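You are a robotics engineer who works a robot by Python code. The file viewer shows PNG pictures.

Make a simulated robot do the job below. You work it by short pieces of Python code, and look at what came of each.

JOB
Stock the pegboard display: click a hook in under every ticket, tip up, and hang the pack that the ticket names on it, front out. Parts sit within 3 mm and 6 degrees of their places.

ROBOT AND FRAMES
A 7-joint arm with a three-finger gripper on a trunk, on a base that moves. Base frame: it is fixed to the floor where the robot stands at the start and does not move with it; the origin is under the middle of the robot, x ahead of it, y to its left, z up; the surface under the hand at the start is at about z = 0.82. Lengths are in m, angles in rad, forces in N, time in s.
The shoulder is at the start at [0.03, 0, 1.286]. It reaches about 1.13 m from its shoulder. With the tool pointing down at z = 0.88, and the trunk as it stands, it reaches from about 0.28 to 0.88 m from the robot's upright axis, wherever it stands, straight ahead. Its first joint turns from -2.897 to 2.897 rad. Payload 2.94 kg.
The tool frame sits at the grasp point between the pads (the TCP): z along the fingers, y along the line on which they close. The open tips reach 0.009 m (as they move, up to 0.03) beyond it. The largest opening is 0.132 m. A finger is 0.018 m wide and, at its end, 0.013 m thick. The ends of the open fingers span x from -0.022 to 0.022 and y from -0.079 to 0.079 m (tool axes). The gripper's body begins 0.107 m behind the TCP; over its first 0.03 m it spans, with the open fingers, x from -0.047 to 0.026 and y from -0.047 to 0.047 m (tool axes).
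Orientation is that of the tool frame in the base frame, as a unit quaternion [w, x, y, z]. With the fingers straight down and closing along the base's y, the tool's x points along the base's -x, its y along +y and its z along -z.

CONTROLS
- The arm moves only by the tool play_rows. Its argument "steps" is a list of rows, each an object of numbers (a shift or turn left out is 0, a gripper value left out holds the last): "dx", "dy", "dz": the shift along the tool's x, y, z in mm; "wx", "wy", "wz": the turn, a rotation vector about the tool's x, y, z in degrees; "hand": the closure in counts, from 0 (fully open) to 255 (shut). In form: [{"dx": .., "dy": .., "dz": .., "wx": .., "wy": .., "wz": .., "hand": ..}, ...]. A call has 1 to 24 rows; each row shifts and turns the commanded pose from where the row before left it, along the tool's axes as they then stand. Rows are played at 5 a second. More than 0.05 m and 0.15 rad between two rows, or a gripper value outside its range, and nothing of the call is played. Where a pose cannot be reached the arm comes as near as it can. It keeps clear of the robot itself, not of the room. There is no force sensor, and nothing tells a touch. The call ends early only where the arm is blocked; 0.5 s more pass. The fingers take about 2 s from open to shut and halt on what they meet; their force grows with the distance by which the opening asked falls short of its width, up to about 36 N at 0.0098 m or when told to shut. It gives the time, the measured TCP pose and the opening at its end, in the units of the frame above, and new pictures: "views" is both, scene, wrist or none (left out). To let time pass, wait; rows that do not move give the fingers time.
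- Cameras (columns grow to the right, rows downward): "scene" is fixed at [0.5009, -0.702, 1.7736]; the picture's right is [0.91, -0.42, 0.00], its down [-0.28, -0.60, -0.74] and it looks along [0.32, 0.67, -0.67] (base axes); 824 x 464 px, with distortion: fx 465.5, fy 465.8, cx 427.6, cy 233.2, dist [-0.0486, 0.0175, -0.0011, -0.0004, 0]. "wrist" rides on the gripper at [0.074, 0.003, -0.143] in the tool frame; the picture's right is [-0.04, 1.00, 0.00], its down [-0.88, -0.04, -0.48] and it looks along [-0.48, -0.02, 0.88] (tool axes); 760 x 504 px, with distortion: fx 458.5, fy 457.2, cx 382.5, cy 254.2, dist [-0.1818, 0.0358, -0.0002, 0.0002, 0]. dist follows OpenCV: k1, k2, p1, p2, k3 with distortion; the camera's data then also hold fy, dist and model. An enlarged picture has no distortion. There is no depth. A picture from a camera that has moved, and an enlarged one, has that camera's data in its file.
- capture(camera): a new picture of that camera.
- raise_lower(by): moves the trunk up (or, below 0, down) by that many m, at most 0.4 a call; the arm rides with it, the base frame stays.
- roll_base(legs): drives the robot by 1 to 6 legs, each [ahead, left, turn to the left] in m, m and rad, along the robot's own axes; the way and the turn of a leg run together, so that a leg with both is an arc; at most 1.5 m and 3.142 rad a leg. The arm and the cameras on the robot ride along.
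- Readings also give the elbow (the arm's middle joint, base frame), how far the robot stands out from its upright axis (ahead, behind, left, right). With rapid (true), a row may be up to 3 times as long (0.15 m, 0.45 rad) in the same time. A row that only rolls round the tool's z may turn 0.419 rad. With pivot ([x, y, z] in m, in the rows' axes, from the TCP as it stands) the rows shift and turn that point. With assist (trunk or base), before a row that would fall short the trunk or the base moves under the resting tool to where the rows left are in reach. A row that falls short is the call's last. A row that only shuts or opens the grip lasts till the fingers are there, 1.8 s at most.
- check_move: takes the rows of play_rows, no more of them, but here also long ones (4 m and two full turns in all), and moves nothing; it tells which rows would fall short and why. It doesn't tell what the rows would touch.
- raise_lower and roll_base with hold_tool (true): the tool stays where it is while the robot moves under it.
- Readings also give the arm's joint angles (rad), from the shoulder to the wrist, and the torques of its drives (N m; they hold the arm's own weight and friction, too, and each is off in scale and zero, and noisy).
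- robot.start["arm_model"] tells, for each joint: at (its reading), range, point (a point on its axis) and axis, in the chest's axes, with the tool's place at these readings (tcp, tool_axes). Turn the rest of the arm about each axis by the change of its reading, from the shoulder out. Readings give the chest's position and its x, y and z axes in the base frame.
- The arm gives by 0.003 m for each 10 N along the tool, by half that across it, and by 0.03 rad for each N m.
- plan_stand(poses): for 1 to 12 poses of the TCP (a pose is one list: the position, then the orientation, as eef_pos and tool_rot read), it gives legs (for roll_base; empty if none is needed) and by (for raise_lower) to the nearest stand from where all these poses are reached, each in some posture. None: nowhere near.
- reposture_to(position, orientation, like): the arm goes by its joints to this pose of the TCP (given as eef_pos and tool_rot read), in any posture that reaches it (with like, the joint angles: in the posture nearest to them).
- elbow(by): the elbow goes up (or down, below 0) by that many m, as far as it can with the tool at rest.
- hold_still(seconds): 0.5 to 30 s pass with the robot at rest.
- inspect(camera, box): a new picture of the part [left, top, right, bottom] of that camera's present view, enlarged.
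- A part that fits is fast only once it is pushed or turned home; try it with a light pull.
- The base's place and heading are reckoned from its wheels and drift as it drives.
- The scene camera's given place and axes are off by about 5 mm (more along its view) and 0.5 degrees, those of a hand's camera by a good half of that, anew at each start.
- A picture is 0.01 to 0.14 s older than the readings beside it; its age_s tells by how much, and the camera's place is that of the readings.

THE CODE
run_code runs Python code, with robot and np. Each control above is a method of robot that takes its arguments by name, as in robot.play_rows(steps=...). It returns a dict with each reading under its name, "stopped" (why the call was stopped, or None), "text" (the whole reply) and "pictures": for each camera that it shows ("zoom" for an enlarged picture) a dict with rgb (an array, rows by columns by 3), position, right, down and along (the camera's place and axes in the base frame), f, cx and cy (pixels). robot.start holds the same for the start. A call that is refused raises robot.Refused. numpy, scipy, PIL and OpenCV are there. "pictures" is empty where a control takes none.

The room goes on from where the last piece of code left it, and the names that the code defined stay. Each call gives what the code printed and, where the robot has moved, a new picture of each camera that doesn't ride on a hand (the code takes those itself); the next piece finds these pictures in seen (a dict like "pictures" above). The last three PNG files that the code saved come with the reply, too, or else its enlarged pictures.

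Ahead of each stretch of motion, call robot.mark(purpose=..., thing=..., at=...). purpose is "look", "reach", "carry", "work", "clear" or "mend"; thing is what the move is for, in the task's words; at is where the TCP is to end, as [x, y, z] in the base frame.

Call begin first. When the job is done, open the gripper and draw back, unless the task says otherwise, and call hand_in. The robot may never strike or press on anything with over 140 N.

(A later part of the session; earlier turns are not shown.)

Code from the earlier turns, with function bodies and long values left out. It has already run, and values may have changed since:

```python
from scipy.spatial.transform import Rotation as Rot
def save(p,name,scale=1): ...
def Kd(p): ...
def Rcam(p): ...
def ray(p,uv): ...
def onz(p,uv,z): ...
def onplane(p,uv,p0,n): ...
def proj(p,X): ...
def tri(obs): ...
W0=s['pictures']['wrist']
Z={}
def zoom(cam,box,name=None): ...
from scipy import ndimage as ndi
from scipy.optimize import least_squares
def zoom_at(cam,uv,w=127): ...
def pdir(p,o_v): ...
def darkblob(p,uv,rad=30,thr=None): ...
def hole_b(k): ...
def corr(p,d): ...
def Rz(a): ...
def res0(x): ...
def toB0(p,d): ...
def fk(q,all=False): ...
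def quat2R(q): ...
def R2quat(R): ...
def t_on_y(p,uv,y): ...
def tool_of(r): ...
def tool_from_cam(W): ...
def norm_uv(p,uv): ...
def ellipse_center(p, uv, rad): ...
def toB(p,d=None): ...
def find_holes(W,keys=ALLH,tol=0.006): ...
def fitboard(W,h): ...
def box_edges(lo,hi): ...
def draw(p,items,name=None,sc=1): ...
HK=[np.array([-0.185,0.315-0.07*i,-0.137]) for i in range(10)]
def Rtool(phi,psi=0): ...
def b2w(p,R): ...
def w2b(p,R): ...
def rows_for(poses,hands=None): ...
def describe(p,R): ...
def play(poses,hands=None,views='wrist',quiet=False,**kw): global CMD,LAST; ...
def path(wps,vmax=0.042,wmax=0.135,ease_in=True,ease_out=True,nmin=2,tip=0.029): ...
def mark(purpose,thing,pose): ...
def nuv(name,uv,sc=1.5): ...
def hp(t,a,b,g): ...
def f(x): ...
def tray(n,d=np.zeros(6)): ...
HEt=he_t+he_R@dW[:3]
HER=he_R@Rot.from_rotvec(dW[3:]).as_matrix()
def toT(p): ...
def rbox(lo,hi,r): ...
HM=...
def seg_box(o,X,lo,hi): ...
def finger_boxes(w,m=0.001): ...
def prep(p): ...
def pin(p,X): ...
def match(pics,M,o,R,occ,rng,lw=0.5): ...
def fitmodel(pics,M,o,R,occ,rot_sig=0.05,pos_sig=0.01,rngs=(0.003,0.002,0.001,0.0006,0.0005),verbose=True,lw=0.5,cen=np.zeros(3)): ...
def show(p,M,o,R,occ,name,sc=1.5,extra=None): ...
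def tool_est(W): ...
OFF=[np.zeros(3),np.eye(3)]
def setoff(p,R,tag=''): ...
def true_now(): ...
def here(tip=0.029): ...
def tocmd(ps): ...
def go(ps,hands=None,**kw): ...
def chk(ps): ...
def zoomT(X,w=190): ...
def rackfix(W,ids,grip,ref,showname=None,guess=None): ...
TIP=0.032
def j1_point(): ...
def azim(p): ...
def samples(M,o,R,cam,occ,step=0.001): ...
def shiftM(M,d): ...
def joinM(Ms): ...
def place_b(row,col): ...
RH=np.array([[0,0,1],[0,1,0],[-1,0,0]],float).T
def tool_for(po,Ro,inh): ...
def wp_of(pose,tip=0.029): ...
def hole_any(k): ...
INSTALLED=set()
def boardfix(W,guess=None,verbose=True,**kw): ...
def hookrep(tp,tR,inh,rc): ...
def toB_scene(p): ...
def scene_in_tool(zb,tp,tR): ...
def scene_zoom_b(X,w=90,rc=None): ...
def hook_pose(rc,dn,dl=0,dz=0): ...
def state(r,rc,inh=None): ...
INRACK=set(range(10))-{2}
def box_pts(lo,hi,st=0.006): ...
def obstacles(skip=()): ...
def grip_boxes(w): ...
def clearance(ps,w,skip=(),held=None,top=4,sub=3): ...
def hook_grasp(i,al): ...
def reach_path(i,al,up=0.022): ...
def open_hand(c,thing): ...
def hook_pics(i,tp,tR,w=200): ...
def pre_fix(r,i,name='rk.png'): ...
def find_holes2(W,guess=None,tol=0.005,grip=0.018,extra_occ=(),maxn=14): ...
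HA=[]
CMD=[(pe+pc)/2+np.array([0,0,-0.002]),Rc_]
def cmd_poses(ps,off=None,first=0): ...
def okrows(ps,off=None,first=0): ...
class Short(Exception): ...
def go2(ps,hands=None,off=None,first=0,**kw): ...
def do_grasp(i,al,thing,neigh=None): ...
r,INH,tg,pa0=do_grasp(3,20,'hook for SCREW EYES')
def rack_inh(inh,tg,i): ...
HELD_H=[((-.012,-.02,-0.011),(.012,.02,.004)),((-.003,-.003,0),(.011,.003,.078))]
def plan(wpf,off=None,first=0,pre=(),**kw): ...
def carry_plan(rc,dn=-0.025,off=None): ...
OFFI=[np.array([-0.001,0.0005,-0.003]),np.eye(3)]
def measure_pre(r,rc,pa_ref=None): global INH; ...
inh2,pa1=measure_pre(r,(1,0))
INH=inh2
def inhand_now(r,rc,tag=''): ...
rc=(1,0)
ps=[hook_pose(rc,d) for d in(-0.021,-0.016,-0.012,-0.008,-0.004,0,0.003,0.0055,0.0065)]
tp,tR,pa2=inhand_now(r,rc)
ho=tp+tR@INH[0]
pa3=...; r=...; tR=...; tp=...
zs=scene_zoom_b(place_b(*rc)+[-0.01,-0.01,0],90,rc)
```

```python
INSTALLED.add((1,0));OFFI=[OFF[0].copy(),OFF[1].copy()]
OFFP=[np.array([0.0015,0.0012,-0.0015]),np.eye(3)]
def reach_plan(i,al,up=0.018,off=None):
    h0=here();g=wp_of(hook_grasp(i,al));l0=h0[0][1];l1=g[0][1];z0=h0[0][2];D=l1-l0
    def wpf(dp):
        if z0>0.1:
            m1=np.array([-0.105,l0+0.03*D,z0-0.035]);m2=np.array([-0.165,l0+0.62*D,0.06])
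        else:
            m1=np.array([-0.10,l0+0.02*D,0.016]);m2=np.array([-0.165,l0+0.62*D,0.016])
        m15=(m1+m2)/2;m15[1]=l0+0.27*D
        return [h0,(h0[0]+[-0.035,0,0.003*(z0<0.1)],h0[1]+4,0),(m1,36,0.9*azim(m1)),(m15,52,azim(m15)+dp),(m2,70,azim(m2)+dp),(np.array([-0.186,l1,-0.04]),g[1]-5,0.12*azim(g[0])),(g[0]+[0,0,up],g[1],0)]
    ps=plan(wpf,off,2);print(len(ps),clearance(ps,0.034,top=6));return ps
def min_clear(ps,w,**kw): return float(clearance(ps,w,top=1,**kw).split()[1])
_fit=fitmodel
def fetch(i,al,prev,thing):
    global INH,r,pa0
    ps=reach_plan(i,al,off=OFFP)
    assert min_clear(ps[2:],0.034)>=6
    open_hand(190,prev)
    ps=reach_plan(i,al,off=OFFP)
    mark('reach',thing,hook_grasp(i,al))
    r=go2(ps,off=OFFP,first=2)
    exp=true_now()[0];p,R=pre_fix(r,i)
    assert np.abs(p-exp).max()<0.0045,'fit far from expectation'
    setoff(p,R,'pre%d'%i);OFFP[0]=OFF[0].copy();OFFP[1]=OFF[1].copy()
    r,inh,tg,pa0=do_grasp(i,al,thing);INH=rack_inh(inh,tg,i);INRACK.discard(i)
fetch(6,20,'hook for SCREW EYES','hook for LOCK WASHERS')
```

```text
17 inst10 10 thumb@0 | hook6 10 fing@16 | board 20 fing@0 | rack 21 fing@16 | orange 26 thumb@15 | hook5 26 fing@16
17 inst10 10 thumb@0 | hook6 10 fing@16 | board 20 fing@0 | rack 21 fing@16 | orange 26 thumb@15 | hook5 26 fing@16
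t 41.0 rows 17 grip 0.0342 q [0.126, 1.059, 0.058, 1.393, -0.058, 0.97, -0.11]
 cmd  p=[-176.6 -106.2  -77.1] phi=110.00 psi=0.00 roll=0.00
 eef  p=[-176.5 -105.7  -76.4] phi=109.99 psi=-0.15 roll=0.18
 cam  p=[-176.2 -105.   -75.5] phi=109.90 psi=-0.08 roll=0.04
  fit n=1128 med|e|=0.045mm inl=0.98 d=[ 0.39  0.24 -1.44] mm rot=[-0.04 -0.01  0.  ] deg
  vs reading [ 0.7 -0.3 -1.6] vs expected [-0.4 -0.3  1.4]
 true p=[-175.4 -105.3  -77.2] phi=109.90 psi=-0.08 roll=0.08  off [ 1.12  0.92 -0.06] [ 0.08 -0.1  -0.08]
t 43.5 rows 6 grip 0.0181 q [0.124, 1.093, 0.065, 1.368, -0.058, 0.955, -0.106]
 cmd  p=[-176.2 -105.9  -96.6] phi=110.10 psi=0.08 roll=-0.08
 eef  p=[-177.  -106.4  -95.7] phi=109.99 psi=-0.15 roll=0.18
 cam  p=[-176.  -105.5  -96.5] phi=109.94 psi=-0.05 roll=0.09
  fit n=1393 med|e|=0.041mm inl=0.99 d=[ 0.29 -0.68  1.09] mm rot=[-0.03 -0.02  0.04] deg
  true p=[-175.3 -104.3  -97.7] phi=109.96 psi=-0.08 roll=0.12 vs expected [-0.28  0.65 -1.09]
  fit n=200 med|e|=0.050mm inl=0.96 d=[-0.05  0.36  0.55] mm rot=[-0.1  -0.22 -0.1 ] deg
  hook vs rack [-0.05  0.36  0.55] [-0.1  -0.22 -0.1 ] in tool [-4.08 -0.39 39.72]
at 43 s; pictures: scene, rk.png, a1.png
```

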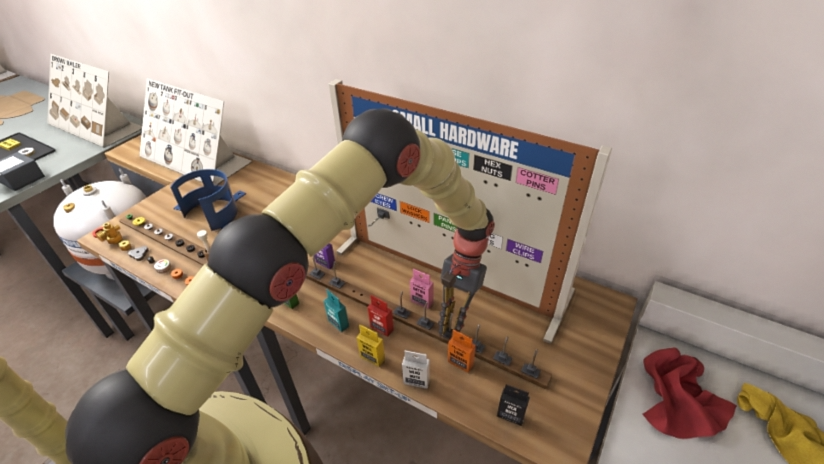

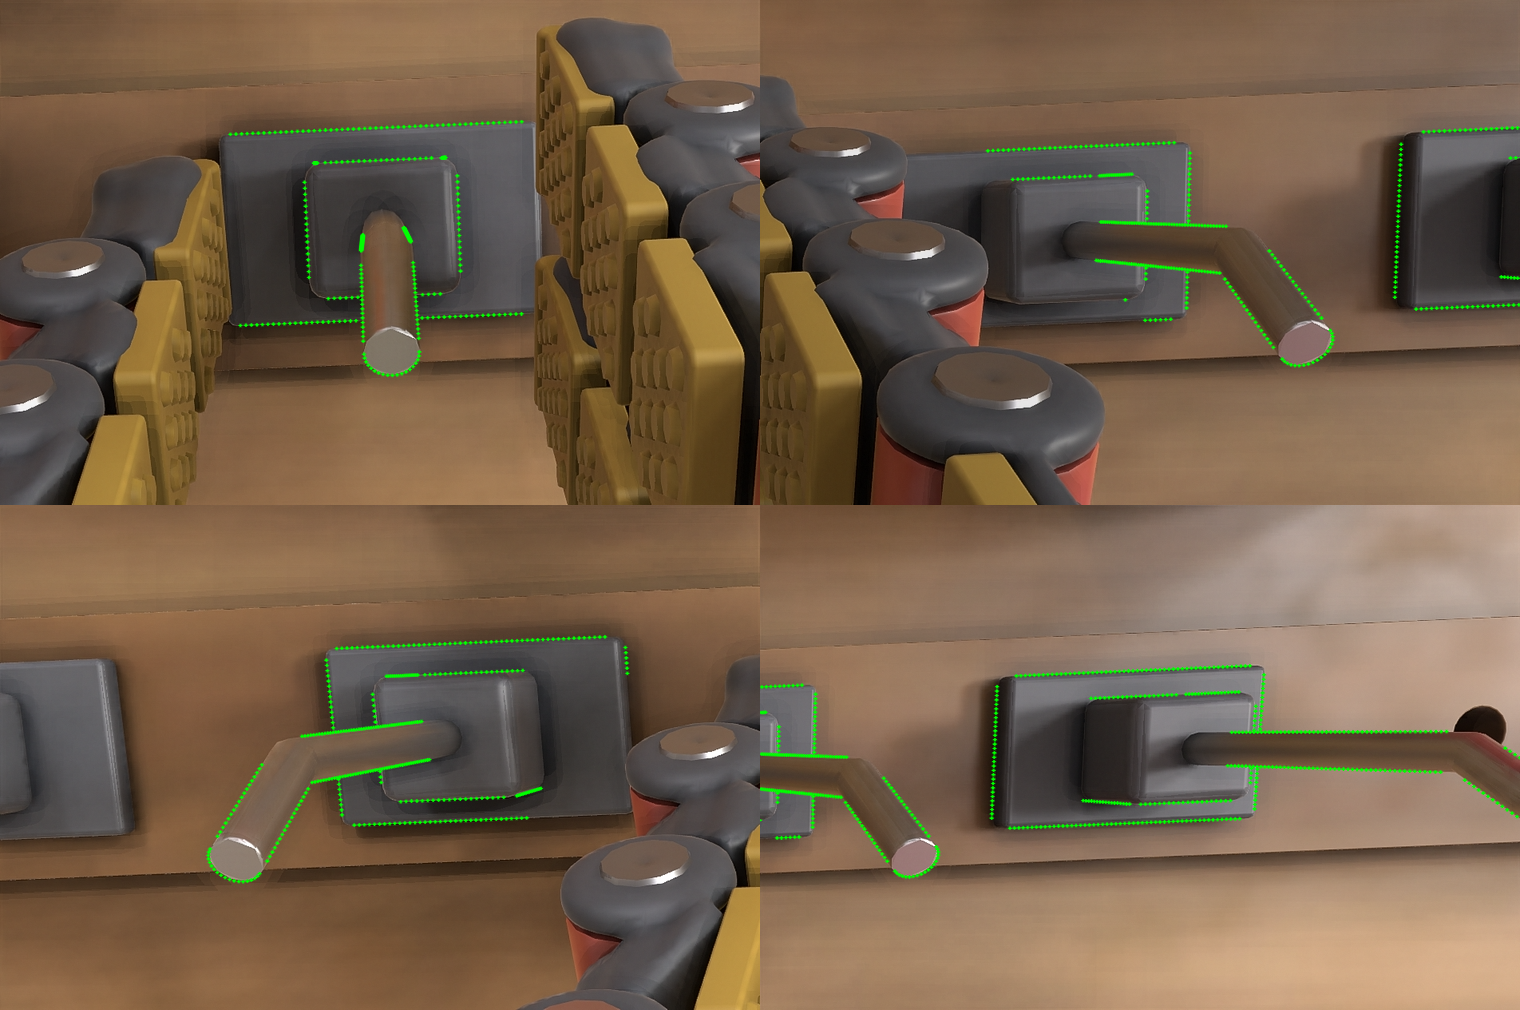

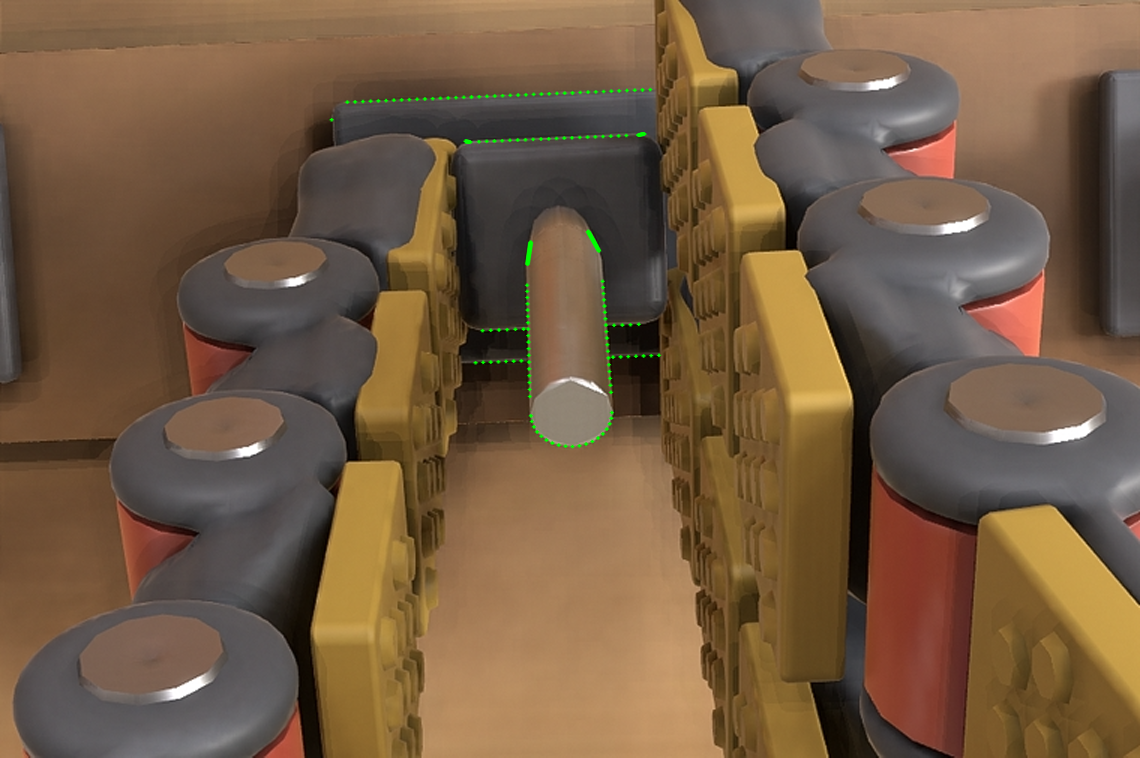

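```python
def hook_grasp(i,al):
    R=Rtool(90+al);G=HK[i]+(np.array([-0.001,0,0.0106]) if al>10 else np.array([0,0,0.0062]));return G-R[:,2]*TIP,R
def install(rc,thing,minc=8):
    global INH,r
    ps=carry_plan(rc,off=OFFI)
    assert min_clear(ps[1:],0.018,held=(INH,HELD_H),skip=('rack','table'))>=minc
    mark('carry',thing,hook_pose(rc,0))
    r=go2(ps,off=OFFI,first=3)
    inh2,pa1=measure_pre(r,rc)
    assert np.linalg.norm(inh2[0]-INH[0])<0.0007 and Rot.from_matrix(inh2[1].T@INH[1]).magnitude()<0.015,'hook shifted in hand'
    INH=inh2;OFFI[0]=OFF[0].copy();OFFI[1]=OFF[1].copy()
    tp,tR=true_now();d=tp+tR@INH[0]-place_b(*rc);assert np.abs(d-[-0.025,0,0]).max()<0.005
    seat(rc,thing,pa1)
def seat(rc,thing,pa1):
    global r
    ps=[hook_pose(rc,d) for d in(-0.021,-0.016,-0.012,-0.008,-0.004,0,0.003,0.0055,0.0065,0.0065,0.003,-0.001,-0.003)]
    mark('work',thing,hook_pose(rc,0))
    r=go2(ps);tp,tR,pa3=inhand_now(r,rc)
    zs=scene_zoom_b(place_b(*rc)+[-0.01,0,0],90,rc);b=show(zs,HM,place_b(*rc),RH,[],None,1)
    b=np.pad(b,((0,max(0,pa1['rgb'].shape[0]-b.shape[0])),(0,0),(0,0)))[:pa1['rgb'].shape[0]]
    save(np.hstack([pa1['rgb'][:,200:560],pa3['rgb'][:,200:560],b[:,200:640]]),'cmp.png',1.3)
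    d=tp+tR@INH[0]-place_b(*rc)
    if np.abs(d).max()<0.0007: INSTALLED.add(rc);print('HOLDS',rc)
    else: print('NOT HOME',d*1000)
install((1,1),'hook for LOCK WASHERS')
```

```text
16 red 9 cam@14 | board 14 held@14 | table 20 held@0 | orange 26 held@0 | hook5 26 held@4 | pink 27 held@8
t 49.3 rows 16 grip 0.0181 q [-0.246, 0.668, 0.646, 1.672, 0.239, -1.07, -0.04]
 cmd  p=[-61.8  99.4  12. ] phi=20.20 psi=0.06 roll=-0.02
 eef  p=[-61.6 102.3  12.4] phi=20.32 psi=-0.02 roll=-0.20
 cam  p=[-60.3 101.6  12.3] phi=20.44 psi=-0.08 roll=-0.25
  holes 11 rms mm 0.036 max 0.092 vs reading [-2.9  0.8 -3.3] [ 0.12 -0.03  0.01]
  fit n=199 med|e|=0.070mm inl=0.99 d=[-0.05  0.09  0.08] mm rot=[0.11 0.21 0.3 ] deg
 true p=[-63.2 102.4   9. ] phi=20.41 psi=-0.07 roll=-0.13  off [-1.39  2.98 -2.95] [-0.1   0.21 -0.13]
  hook vs place [-24.06   0.42  -1.11] rot(n,l,z) [-0.41  0.43 -0.19]
  scene shift px [-0.01  0.38] 3
t 52.2 rows 13 grip 0.0181 q [-0.229, 0.693, 0.63, 1.627, 0.213, -1.04, -0.035]
 cmd  p=[-40.8  98.8  12.8] phi=19.76 psi=0.25 roll=0.38
 eef  p=[-36.6  99.   14.1] phi=19.91 psi=0.31 roll=0.33
 cam  p=[-37.  101.2  14. ] phi=19.96 psi=0.22 roll=0.36
  holes 2 rms mm 0.005 max 0.006 vs reading [-2.2  0.7 -4.3] [ 0.03  0.   -0.01]
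  hook vs place [-0.08  0.2  -0.03] rot(n,l,z) [ 0.11 -0.01  0.09]
  torques [0.58, -26.94, -13.95, -3.31, 0.29, -2.05, 0.07]
  scene shift px [-0.13  0.36] 2
HOLDS (1, 1)
at 52 s; pictures: scene, m.png, cmp.png
```

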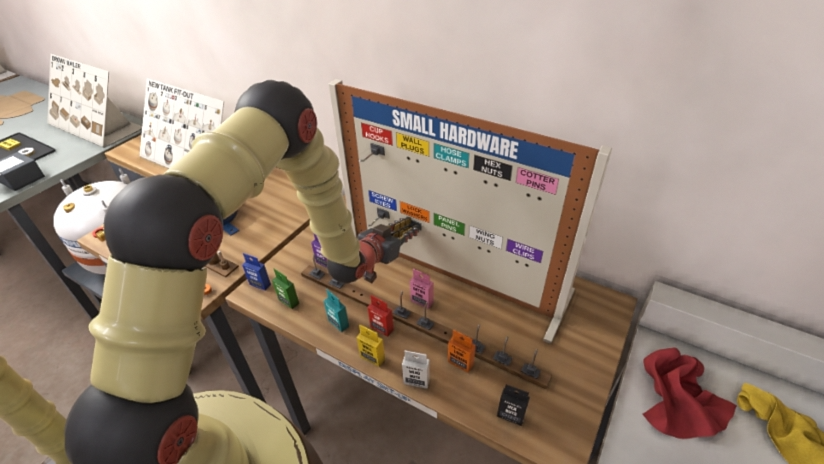

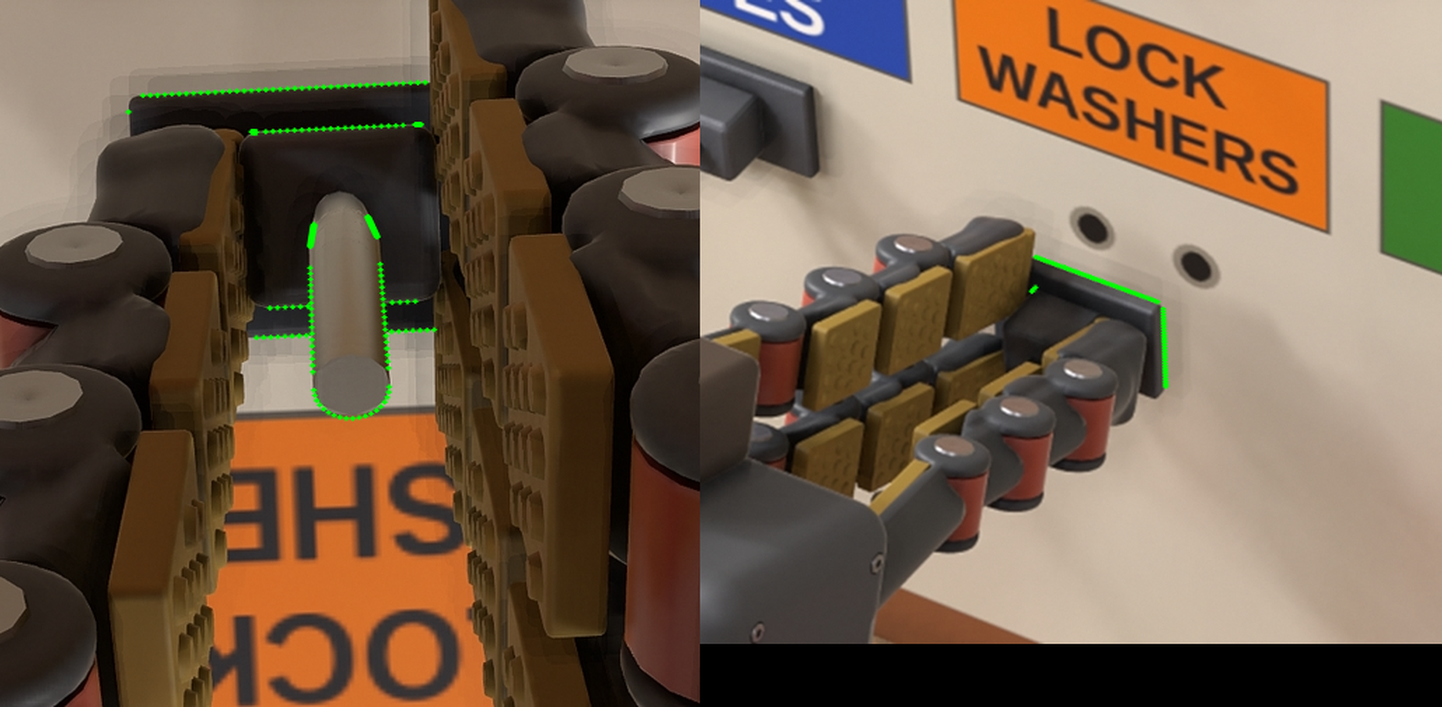

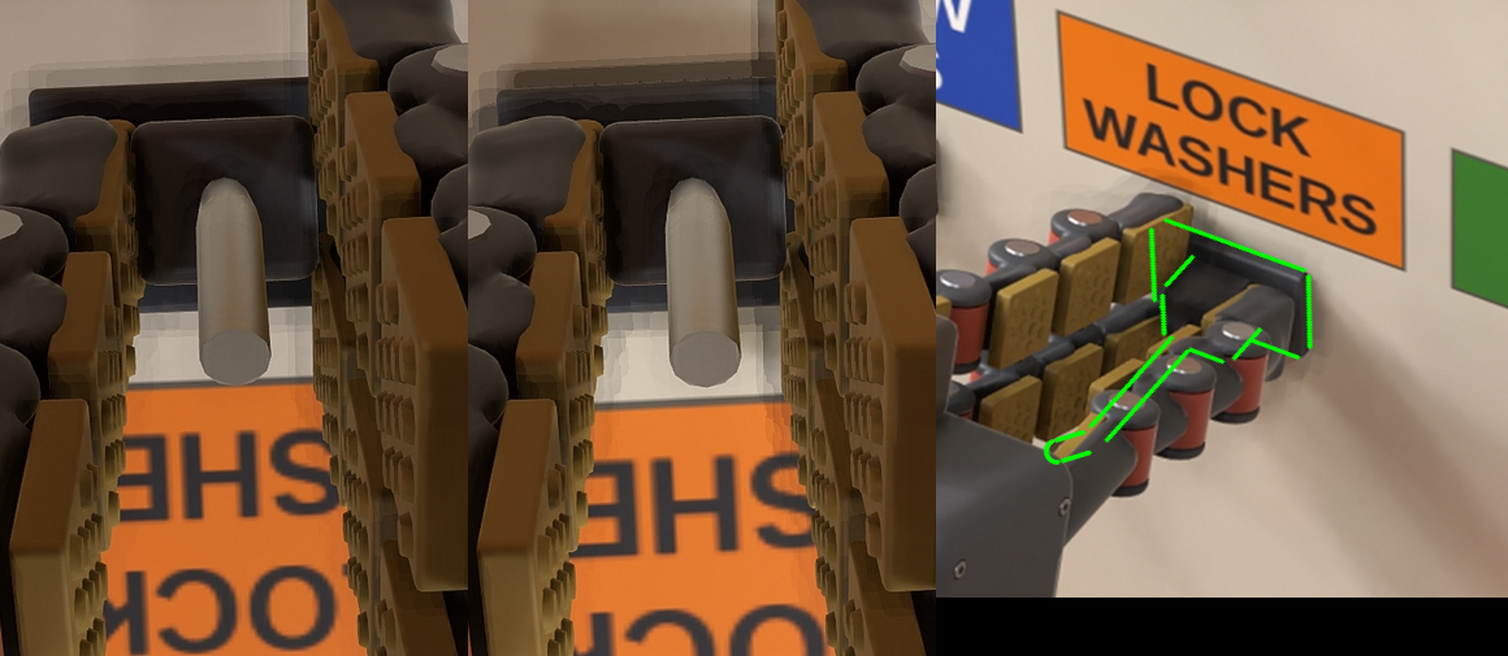

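```python
ex=np.array([1.,0,0])
for nm,rc_,cs in(('b2',(1,0),[(82,58),(244,114),(248,182),(89,125)]),('b2',(1,1),[(266,123),(438,182),(439,251),(269,190)]),('b1',(0,0),[(39,72),(219,122),(224,208),(48,155)]),('b1',(0,2),[(463,193),(669,251),(664,339),(463,280)])):
    print(rc_,[np.round((onplane(toB_scene(Z[nm]),uv,[0,0,0],ex)-place_b(*rc_))[1:]*1000,1).tolist() for uv in cs])
W=r['pictures']['wrist'];tp,tR=boardfix(W,(hook_pose((1,1),0)[0],tool_est(W)[1]),tol=0.007);print(HA[-12:])
z=zoomT(tR.T@(place_b(1,2)+[0,0,0.03]-tp),200)
# profile across the ticket's edges
def sample_b(z,X,tp,tR):
    uv,_=pin(z,(X-tp)@tR);return np.stack([ndi.map_coordinates(z['rgb'][...,c].astype(float),[uv[:,1],uv[:,0]],order=1) for c in range(3)],-1)
for nm,f_,ts in(('bottom',lambda t:[0,0.02,t],np.arange(0.012,0.019,0.0003)),('top',lambda t:[0,0.0,t],np.arange(0.052,0.060,0.0003)),('left',lambda t:[0,t,0.035],np.arange(0.043,0.050,0.0003)),('right',lambda t:[0,-t,0.035],np.arange(0.043,0.050,0.0003))):
    v=sample_b(z,np.array([place_b(1,2)+f_(t) for t in ts]),tp,tR);print(nm,[(round(t*1000,1),int(c[0])) for t,c in zip(ts,v)])
save(z,'z.png',1.5)
```

```text
(1, 0) [[44.5, 61.6], [-45.3, 62.0], [-45.1, 22.3], [44.8, 22.1]]
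(1, 1) [[44.5, 61.2], [-45.1, 61.9], [-45.5, 22.3], [45.0, 22.1]]
(0, 0) [[44.8, 61.4], [-45.3, 62.1], [-45.0, 22.0], [45.0, 22.1]]
(0, 2) [[44.2, 61.5], [-45.1, 61.8], [-45.2, 22.3], [44.1, 21.8]]
  holes 2 rms mm 0.004 max 0.005 vs reading [-2.3  0.7 -4.3] [ 0.03  0.   -0.01]
[(2, np.float64(0.865821089756088)), (2, np.float64(0.8648554351593358)), (2, np.float64(0.8623266823330373)), (2, np.float64(0.9245145188639389)), (2, np.float64(0.9293670540976317)), (2, np.float64(0.8535022648422682)), (2, np.float64(0.8768201615185052)), (2, np.float64(0.8754488560928123)), (3, np.float64(1.054236074588832)), (3, np.float64(1.0501086713494039)), (3, np.float64(1.054072500333659)), (3, np.float64(1.0499198707972015))]
bottom [(np.float64(12.0), 190), (np.float64(12.3), 190), (np.float64(12.6), 189), (np.float64(12.9), 192), (np.float64(13.2), 192), (np.float64(13.5), 191), (np.float64(13.8), 191), (np.float64(14.1), 191), (np.float64(14.4), 192), (np.float64(14.7), 192), (np.float64(15.0), 192), (np.float64(15.3), 193), (np.float64(15.6), 193), (np.float64(15.9), 192), (np.float64(16.2), 192), (np.float64(16.5), 192), (np.float64(16.8), 192), (np.float64(17.1), 192), (np.float64(17.4), 192), (np.float64(17.7), 193), (np.float64(18.0), 193), (np.float64(18.3), 193), (np.float64(18.6), 192), (np.float64(18.9), 192)]
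top [(np.float64(52.0), 231), (np.float64(52.3), 232), (np.float64(52.6), 232), (np.float64(52.9), 232), (np.float64(53.2), 231), (np.float64(53.5), 228), (np.float64(53.8), 218), (np.float64(54.1), 202), (np.float64(54.4), 174), (np.float64(54.7), 151), (np.float64(55.0), 128), (np.float64(55.3), 105), (np.float64(55.6), 87), (np.float64(55.9), 71), (np.float64(56.2), 66), (np.float64(56.5), 66), (np.float64(56.8), 66), (np.float64(57.1), 65), (np.float64(57.4), 65), (np.float64(57.7), 65), (np.float64(58.0), 64), (np.float64(58.3), 64), (np.float64(58.6), 65), (np.float64(58.9), 65), (np.float64(59.2), 64), (np.float64(59.5), 65), (np.float64(59.8), 65)]
left [(np.float64(43.0), 63), (np.float64(43.3), 63), (np.float64(43.6), 65), (np.float64(43.9), 68), (np.float64(44.2), 74), (np.float64(44.5), 81), (np.float64(44.8), 106), (np.float64(45.1), 146), (np.float64(45.4), 169), (np.float64(45.7), 185), (np.float64(46.0), 192), (np.float64(46.3), 192), (np.float64(46.6), 192), (np.float64(46.9), 192), (np.float64(47.2), 192), (np.float64(47.5), 0), (np.float64(47.8), 0), (np.float64(48.1), 0), (np.float64(48.4), 0), (np.float64(48.7), 0), (np.float64(49.0), 0), (np.float64(49.3), 0), (np.float64(49.6), 0), (np.float64(49.9), 0)]
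right [(np.float64(43.0), 60), (np.float64(43.3), 61), (np.float64(43.6), 62), (np.float64(43.9), 64), (np.float64(44.2), 70), (np.float64(44.5), 78), (np.float64(44.8), 104), (np.float64(45.1), 140), (np.float64(45.4), 161), (np.float64(45.7), 177), (np.float64(46.0), 184), (np.float64(46.3), 182), (np.float64(46.6), 183), (np.float64(46.9), 184), (np.float64(47.2), 183), (np.float64(47.5), 182), (np.float64(47.8), 183), (np.float64(48.1), 184), (np.float64(48.4), 183), (np.float64(48.7), 183), (np.float64(49.0), 183), (np.float64(49.3), 182), (np.float64(49.6), 184), (np.float64(49.9), 184)]
at 52 s; pictures: z.png
```

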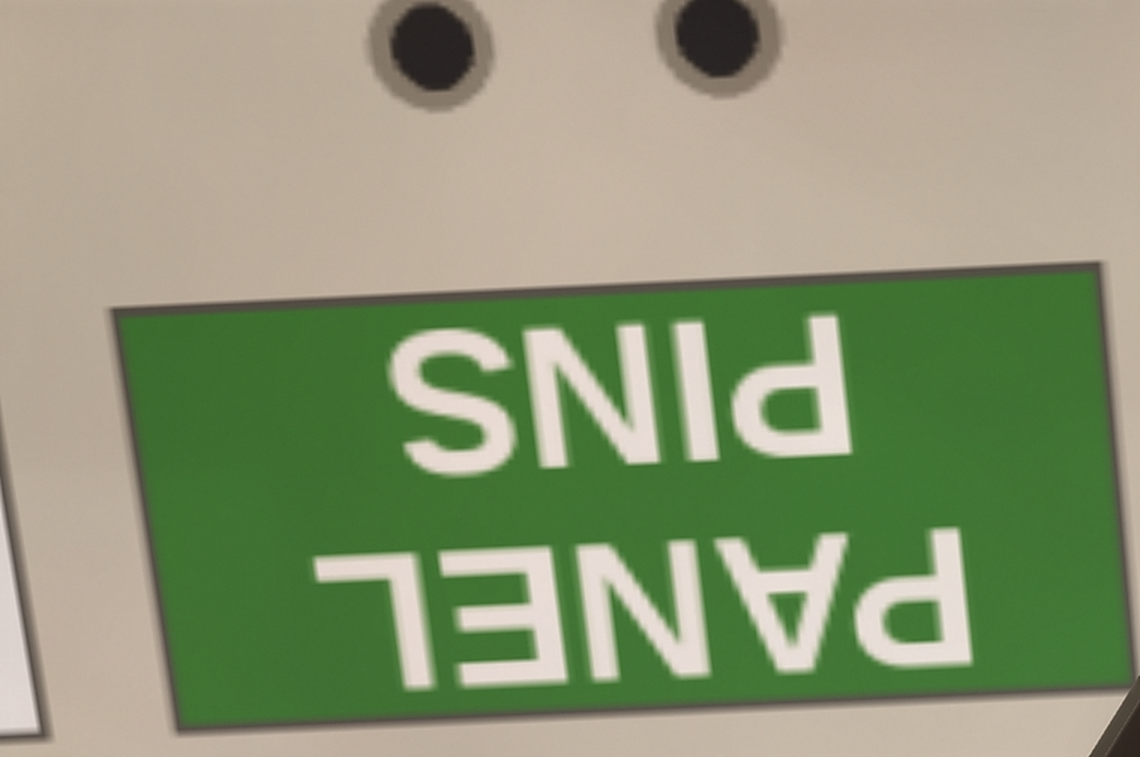

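```python
def ticket_pts(rc):
    o=place_b(*rc);L=[]
    for y in np.linspace(-0.04,0.04,11):
        L+=[(o+[0,y,0.022],np.array([0,0,-1.])),(o+[0,y,0.062],np.array([0,0,1.]))]
    for z_ in np.linspace(0.026,0.058,8):
        L+=[(o+[0,0.045,z_],np.array([0,1.,0])),(o+[0,-0.045,z_],np.array([0,-1.,0]))]
    return np.array([a for a,b in L]),np.array([b for a,b in L])
def ticket_obs(tp,tR,grip,extra_occ=(),nmax=4,rng=0.004,cache=None):
    occ=finger_boxes(grip,0.003)+list(extra_occ);Wt=toT(W0);c_=[];obs=[]
    for rc in [(a,b) for a in(0,1) for b in range(5)]:
        X,N=ticket_pts(rc);Xt=(X+N*0.002-tp)@tR;c=(Xt-HEt)@HER
        ok=(c[:,2]>0.05)&(np.abs(c[:,0]/c[:,2])<0.95)&(np.abs(c[:,1]/c[:,2])<0.6)
        if ok.sum()<6: continue
        uv=proj(Wt,Xt);ok&=(uv[:,0]>10)&(uv[:,0]<750)&(uv[:,1]>10)&(uv[:,1]<440)
        for lo,hi in occ: ok&=~seg_box(HEt,Xt,lo,hi)
        if ok.sum()>=6: c_.append((np.linalg.norm(c.mean(0)),rc,X[ok],N[ok],uv[ok]))
    for _,rc,X,N,uv in sorted(c_,key=lambda t:t[0])[:nmax]:
        if cache is not None and rc in cache: z=cache[rc]
        else:
            z=toT(zoom_at('wrist',(uv.min(0)+uv.max(0))/2,max(140,np.ptp(uv[:,0])+36,(np.ptp(uv[:,1])+30)*1.5)))
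            z['_g']=ndi.gaussian_filter(z['rgb'].astype(float).mean(2),0.7)
            if cache is not None: cache[rc]=z
        ts=np.arange(rng,-rng,-0.0001)
        for x,n in zip(X,N):
            t_=np.cross(n,[1,0,0]);v=0
            u,_=pin(z,(x+ts[:,None]*n-tp)@tR)
            if u.min()<3 or u[:,0].max()>z['_g'].shape[1]-4 or u[:,1].max()>z['_g'].shape[0]-4: continue
            for k in(-.0008,0,.0008):
                uk,_=pin(z,(x+k*t_+ts[:,None]*n-tp)@tR);v=v+ndi.map_coordinates(z['_g'],[uk[:,1],uk[:,0]],order=1,mode='nearest')/3
            bg=np.median(v[:5])
            if bg<70 or np.ptp(v[:5])>8: continue
            j=np.argmax(v<0.8*bg)
            if j<4: continue
            mn=v[j:j+8].min();thr=(np.median(v[max(0,j-12):max(1,j-6)])+mn)/2
            if mn>0.68*bg: continue
            j=max(0,j-6)+np.argmax(v[max(0,j-6):]<thr)
            if j<1: continue
            fr=(v[j-1]-thr)/max(v[j-1]-v[j],1e-6);ue=u[j-1]+(u[j]-u[j-1])*fr
            nn=(ue-[z['cx'],z['cy']])/z['f'];obs.append((x,n,HER@np.r_[nn,1]))
    return obs
def boardfix(W,guess=None,verbose=True,grip=0.018,extra_occ=(),**kw):
    tp,tR=tool_est(W);g=(tp,tR) if guess is None else guess;h=find_holes2(W,g,grip=grip,extra_occ=extra_occ,maxn=10,**kw)
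    def pose(x): return g[0]+x[:3],Rot.from_rotvec(x[3:]).as_matrix()@tR
    def resid(x,tk):
        p,R=pose(x);rh=[]
        for k,n in h.items():
            c=(R.T@(hole_any(k)-p)-HEt)@HER;rh+=list((n-c[:2]/c[2])*c[2])
        rt=np.zeros(0)
        if tk:
            X,N,V=[np.array(a) for a in zip(*tk)];o=p+R@HEt;V=V@R.T;Y=o+V*(-o[0]/V[:,:1]);rt=((Y-X)*N).sum(1)
        return np.array(rh),rt
    def f(x,tk,s_):
        rh,rt=resid(x,tk);e=rh/s_;e2=rt/(s_*1.5)
        return np.r_[np.sign(e)*np.sqrt(4*np.log1p(e*e/4)),0.6*np.sign(e2)*np.sqrt(2*np.log1p(e2*e2/2)),x[:3]/0.005,x[3:]/0.003]
    x=np.zeros(6);cache={}
    if len(h)>=2: x=least_squares(f,x,args=([],0.0005),x_scale=0.001).x
    for rng,s_ in((0.005,0.0006),(0.0025,0.0002),(0.002,0.00007)):
        tk=ticket_obs(*pose(x),grip,extra_occ,rng=rng,cache=cache);x=least_squares(f,x,args=(tk,s_),x_scale=0.001).x
    rh,rt=resid(x,tk);p,R=pose(x);md=lambda v:np.median(np.abs(v))*1000 if len(v) else -1
    if verbose: print('  holes',len(h),'med %.3f'%md(rh),'ticket pts',len(rt),'med %.3f'%md(rt),'inl %.2f'%(np.mean(np.abs(rt)<0.0003) if len(rt) else 0),'vs reading',np.round((p-tp)*1000,1),np.round(np.degrees(x[3:]),2))
    assert len(h)*4+len(rt)>=20,'too few landmarks'
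    return p,R
tp,tR=boardfix(W,(hook_pose((1,1),0)[0]+[0.002,-0.002,0.002],tool_est(W)[1]),tol=0.007);hookrep(tp,tR,INH,(1,1))
save(W,'w.png')
```

```text
holes 2 med 0.008 ticket pts 68 med 0.085 inl 1.00 vs reading [-2.   0.5 -4.1] [ 0.08  0.08 -0.01]
  hook vs place [0.13 0.07 0.06] rot(n,l,z) [0.16 0.07 0.09]
at 52 s; pictures: w.png
```

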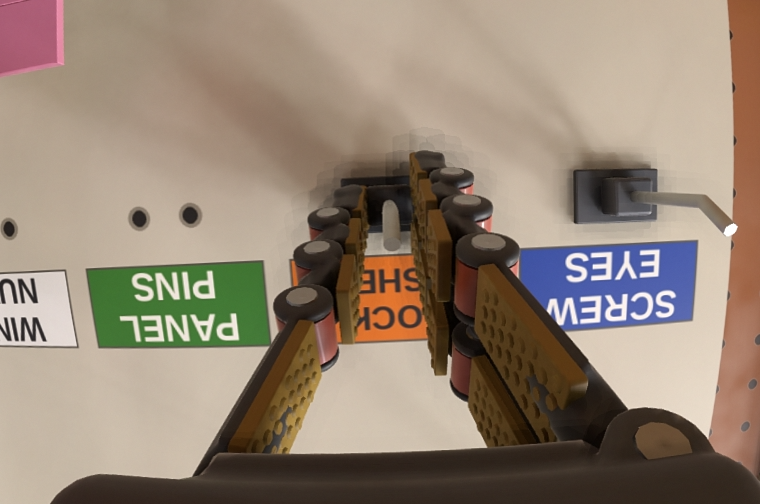

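```python
fetch(7,20,'hook for LOCK WASHERS','hook for PANEL PINS')
```

```text
16 inst11 9 thumb@0 | hook7 11 fing@15 | orange 15 fing@14 | red 17 cam@0 | board 19 fing@0 | rack 21 fing@15
16 inst11 9 thumb@0 | hook7 11 fing@15 | orange 15 fing@14 | red 17 cam@0 | board 19 fing@0 | rack 21 fing@15
t 58.3 rows 16 grip 0.0338 q [0.218, 1.04, 0.162, 1.257, -0.099, 1.018, -0.175]
 cmd  p=[-176.2 -175.9  -78.3] phi=110.10 psi=0.08 roll=-0.08
 eef  p=[-173.2 -176.2  -77.1] phi=110.15 psi=-0.04 roll=-0.24
 cam  p=[-172.9 -175.6  -77.7] phi=110.03 psi=-0.07 roll=-0.38
  fit n=1106 med|e|=0.038mm inl=0.97 d=[-2.85 -0.31  0.7 ] mm rot=[-0.15 -0.02  0.02] deg
  vs reading [ 0.7  0.7 -1.4] vs expected [ 2.9  0.2 -0.7]
 true p=[-172.2 -174.8  -79. ] phi=110.04 psi=-0.09 roll=-0.23  off [ 3.99  1.07 -0.76] [-0.15 -0.05 -0.17]
t 60.4 rows 5 grip 0.0179 q [0.222, 1.056, 0.176, 1.257, -0.099, 0.988, -0.18]
 cmd  p=[-179.  -176.1  -95.6] phi=110.05 psi=0.17 roll=0.15
 eef  p=[-179.2 -176.8  -94.3] phi=109.96 psi=0.14 roll=-0.02
 cam  p=[-178.3 -174.9  -93.9] phi=109.87 psi=0.10 roll=-0.02
  fit n=912 med|e|=0.003mm inl=0.98 d=[ 2.43 -0.37 -0.01] mm rot=[-0.01 -0.06 -0.08] deg
  true p=[-177.4 -174.6  -96.3] phi=109.93 psi=0.18 roll=-0.01 vs expected [-2.38  0.38 -0.  ]
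  fit n=198 med|e|=0.045mm inl=1.00 d=[-0.15  0.06  0.35] mm rot=[ 0.05 -0.17  0.17] deg
  hook vs rack [-0.15  0.06  0.35] [ 0.05 -0.17  0.17] in tool [-6.49 -0.29 40.53]
at 60 s; pictures: scene, rk.png, a1.png
```

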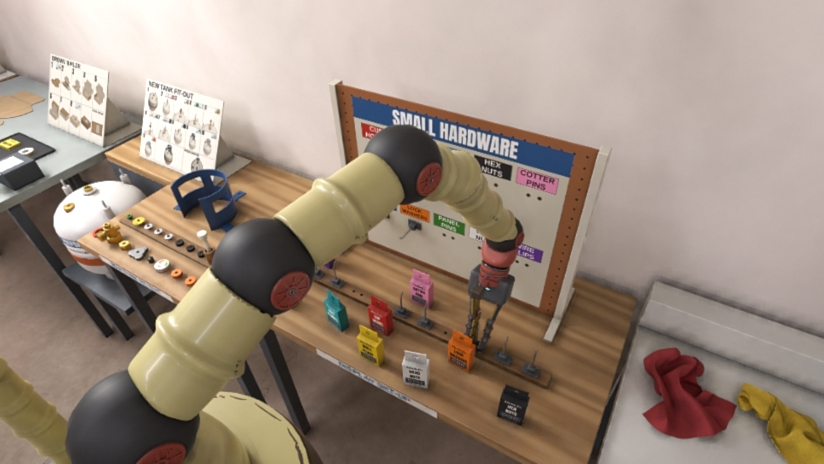

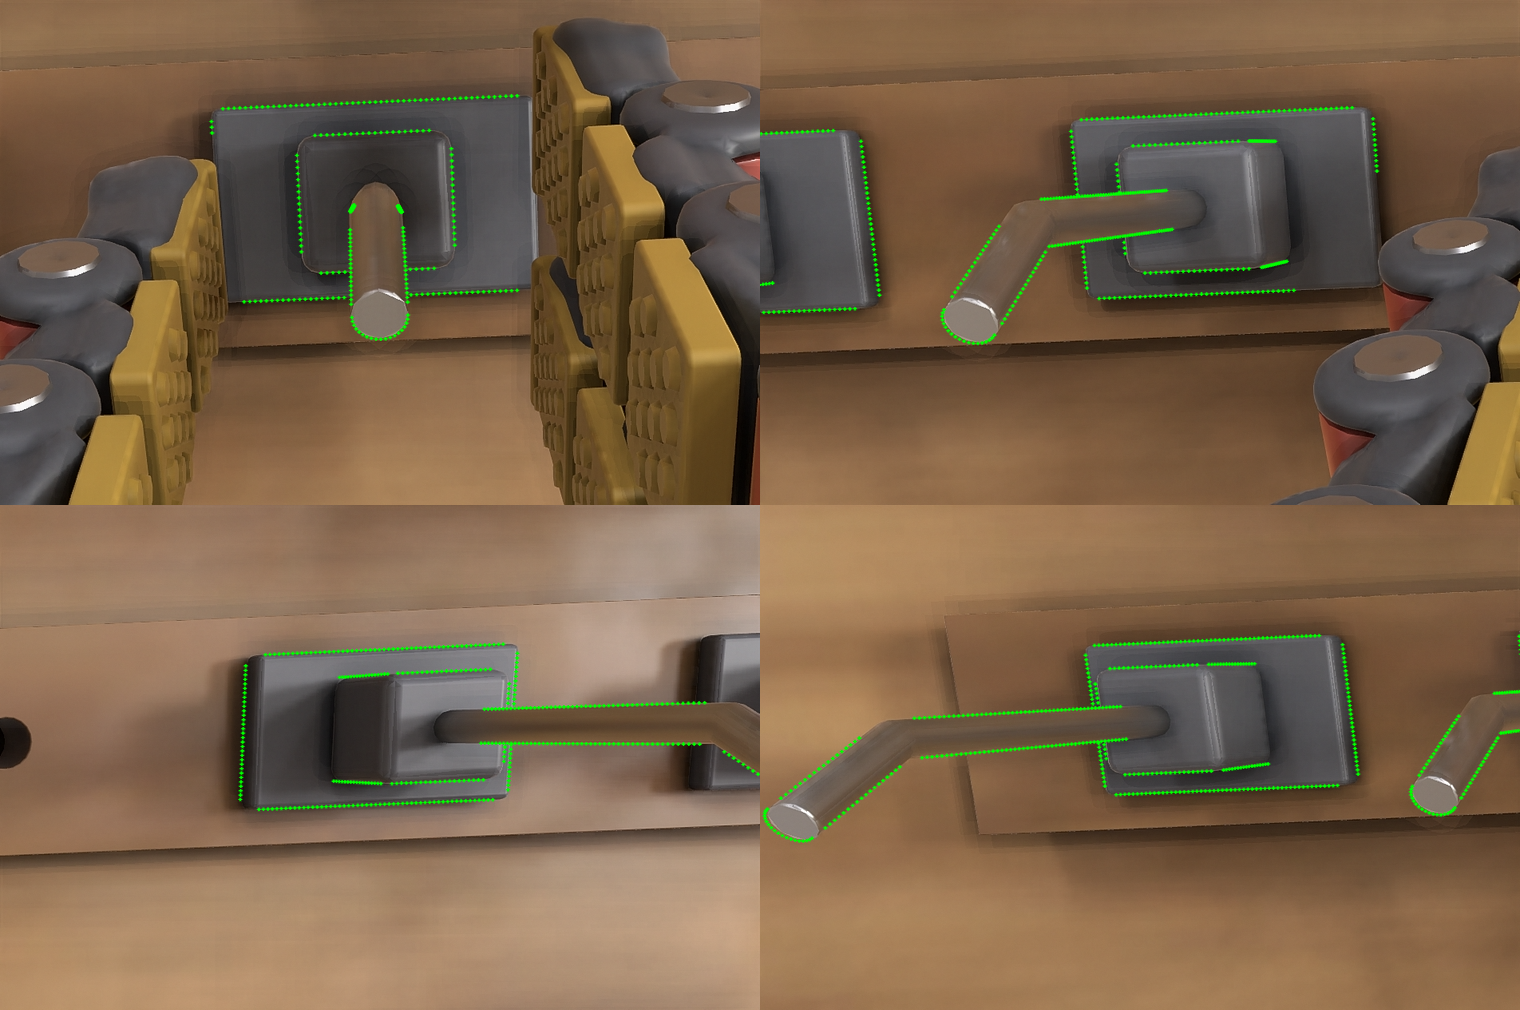

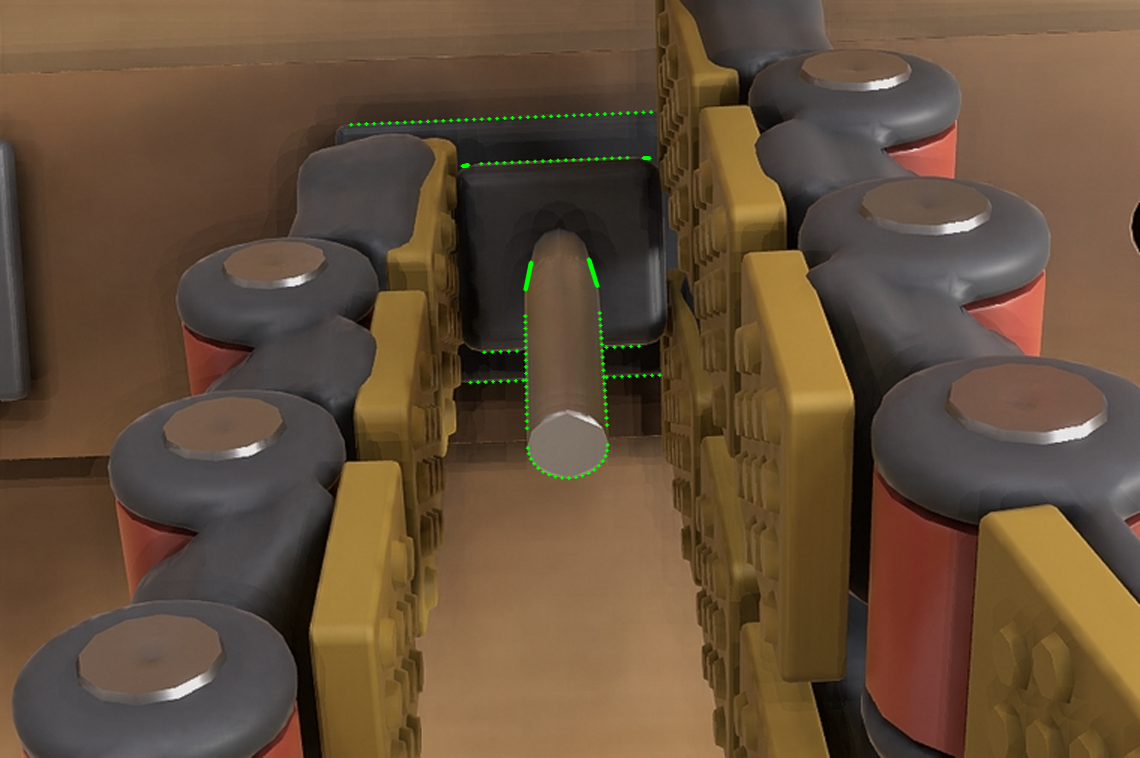

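```python
OFFP=[np.array([0.0014,0.0013,-0.001]),np.eye(3)]
def fetch(i,al,prev,thing,wm=0.3):
    global INH,r,pa0
    ps=reach_plan(i,al,off=OFFP)
    assert min_clear(ps[2:],0.034)>=6
    open_hand(190,prev)
    ps=reach_plan(i,al,off=OFFP)
    mark('reach',thing,hook_grasp(i,al))
    r=go2(ps,off=OFFP,first=2)
    exp=true_now()[0];p,R=pre_fix(r,i)
    assert np.abs(p-exp).max()<0.0045,'fit far from expectation'
    setoff(p,R,'pre%d'%i);OFF[0]=wm*OFF[0]+(1-wm)*OFFP[0];OFF[1]=Rot.from_rotvec(Rot.from_matrix(OFF[1]).as_rotvec()*0.5).as_matrix()
    r,inh,tg,pa0=do_grasp(i,al,thing);INH=rack_inh(inh,tg,i);INRACK.discard(i)
    OFFP[0]=0.6*OFFP[0]+0.4*(tg[0]-w2b(*CMD)[0])
OFF[0]=OFF[0]+np.array([-0.0024,0.0004,0])
def install(rc,thing,minc=8,wm=0.7):
    global INH,r
    ps=carry_plan(rc,off=OFFI)
    assert min_clear(ps[1:],0.018,held=(INH,HELD_H),skip=('rack','table'))>=minc
    mark('carry',thing,hook_pose(rc,0))
    r=go2(ps,off=OFFI,first=3)
    inh2,pa1=measure_pre(r,rc)
    assert np.linalg.norm(inh2[0]-INH[0])<0.0007 and Rot.from_matrix(inh2[1].T@INH[1]).magnitude()<0.015,'hook shifted in hand'
    INH=inh2
    tp,tR=true_now();d=tp+tR@INH[0]-place_b(*rc);assert np.abs(d-[-0.025,0,0]).max()<0.005
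    dd=np.clip((1-wm)*(OFFI[0]-OFF[0]),-0.0005,0.0005);OFFI[0]=OFF[0].copy();OFF[0]=OFF[0]+dd
    OFF[1]=Rot.from_rotvec(Rot.from_matrix(OFF[1]).as_rotvec()*0.5).as_matrix();OFFI[1]=np.eye(3)
    seat(rc,thing,pa1)
install((1,2),'hook for PANEL PINS')
```

```text
16 orange 13 fing@0 | board 14 held@14 | red 14 cam@14 | table 19 held@0 | hook8 30 held@0 | pink 33 fing2@14
t 66.3 rows 16 grip 0.0179 q [-0.026, 0.613, 0.745, 1.644, -0.003, -1.086, 0.0]
 cmd  p=[-64.2  -2.6  10.8] phi=19.89 psi=0.07 roll=0.09
 eef  p=[-65.8  -1.2  11.1] phi=20.11 psi=0.12 roll=-0.07
 cam  p=[-64.5  -0.5  11. ] phi=19.99 psi=0.18 roll=0.09
  holes 3 med 0.029 ticket pts 91 med 0.152 inl 0.89 vs reading [-2.   0.6 -3.5] [-0.05  0.38  0.  ]
  fit n=198 med|e|=0.052mm inl=1.00 d=[-0.04  0.04  0.  ] mm rot=[0.02 0.06 0.21] deg
 true p=[-66.5   0.1   7.5] phi=20.36 psi=0.18 roll=0.04  off [-2.24  2.75 -3.33] [-0.05  0.47  0.1 ]
  hook vs place [-25.88  -0.01  -0.62] rot(n,l,z) [-0.15  0.32  0.26]
  scene shift px [-0.2  0.2] 3
t 69.1 rows 13 grip 0.0179 q [-0.028, 0.641, 0.723, 1.592, 0.002, -1.044, 0.003]
 cmd  p=[-41.7  -2.5  11.1] phi=19.81 psi=-0.13 roll=0.22
 eef  p=[-38.8  -2.   11.6] phi=19.89 psi=0.01 roll=0.10
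 cam  p=[-37.5  -1.5  11.7] phi=19.80 psi=-0.21 roll=0.13
  holes 2 med 0.050 ticket pts 81 med 0.151 inl 0.80 vs reading [-2.7  1.5 -3.7] [0.1  0.35 0.17]
  hook vs place [ 0.43 -0.17  0.07] rot(n,l,z) [0.03 0.1  0.04]
  torques [0.31, -24.82, -13.28, -2.76, 0.53, -1.51, 0.1]
  scene shift px [-0.34  0.19] 2
HOLDS (1, 2)
at 69 s; pictures: scene, m.png, cmp.png
```

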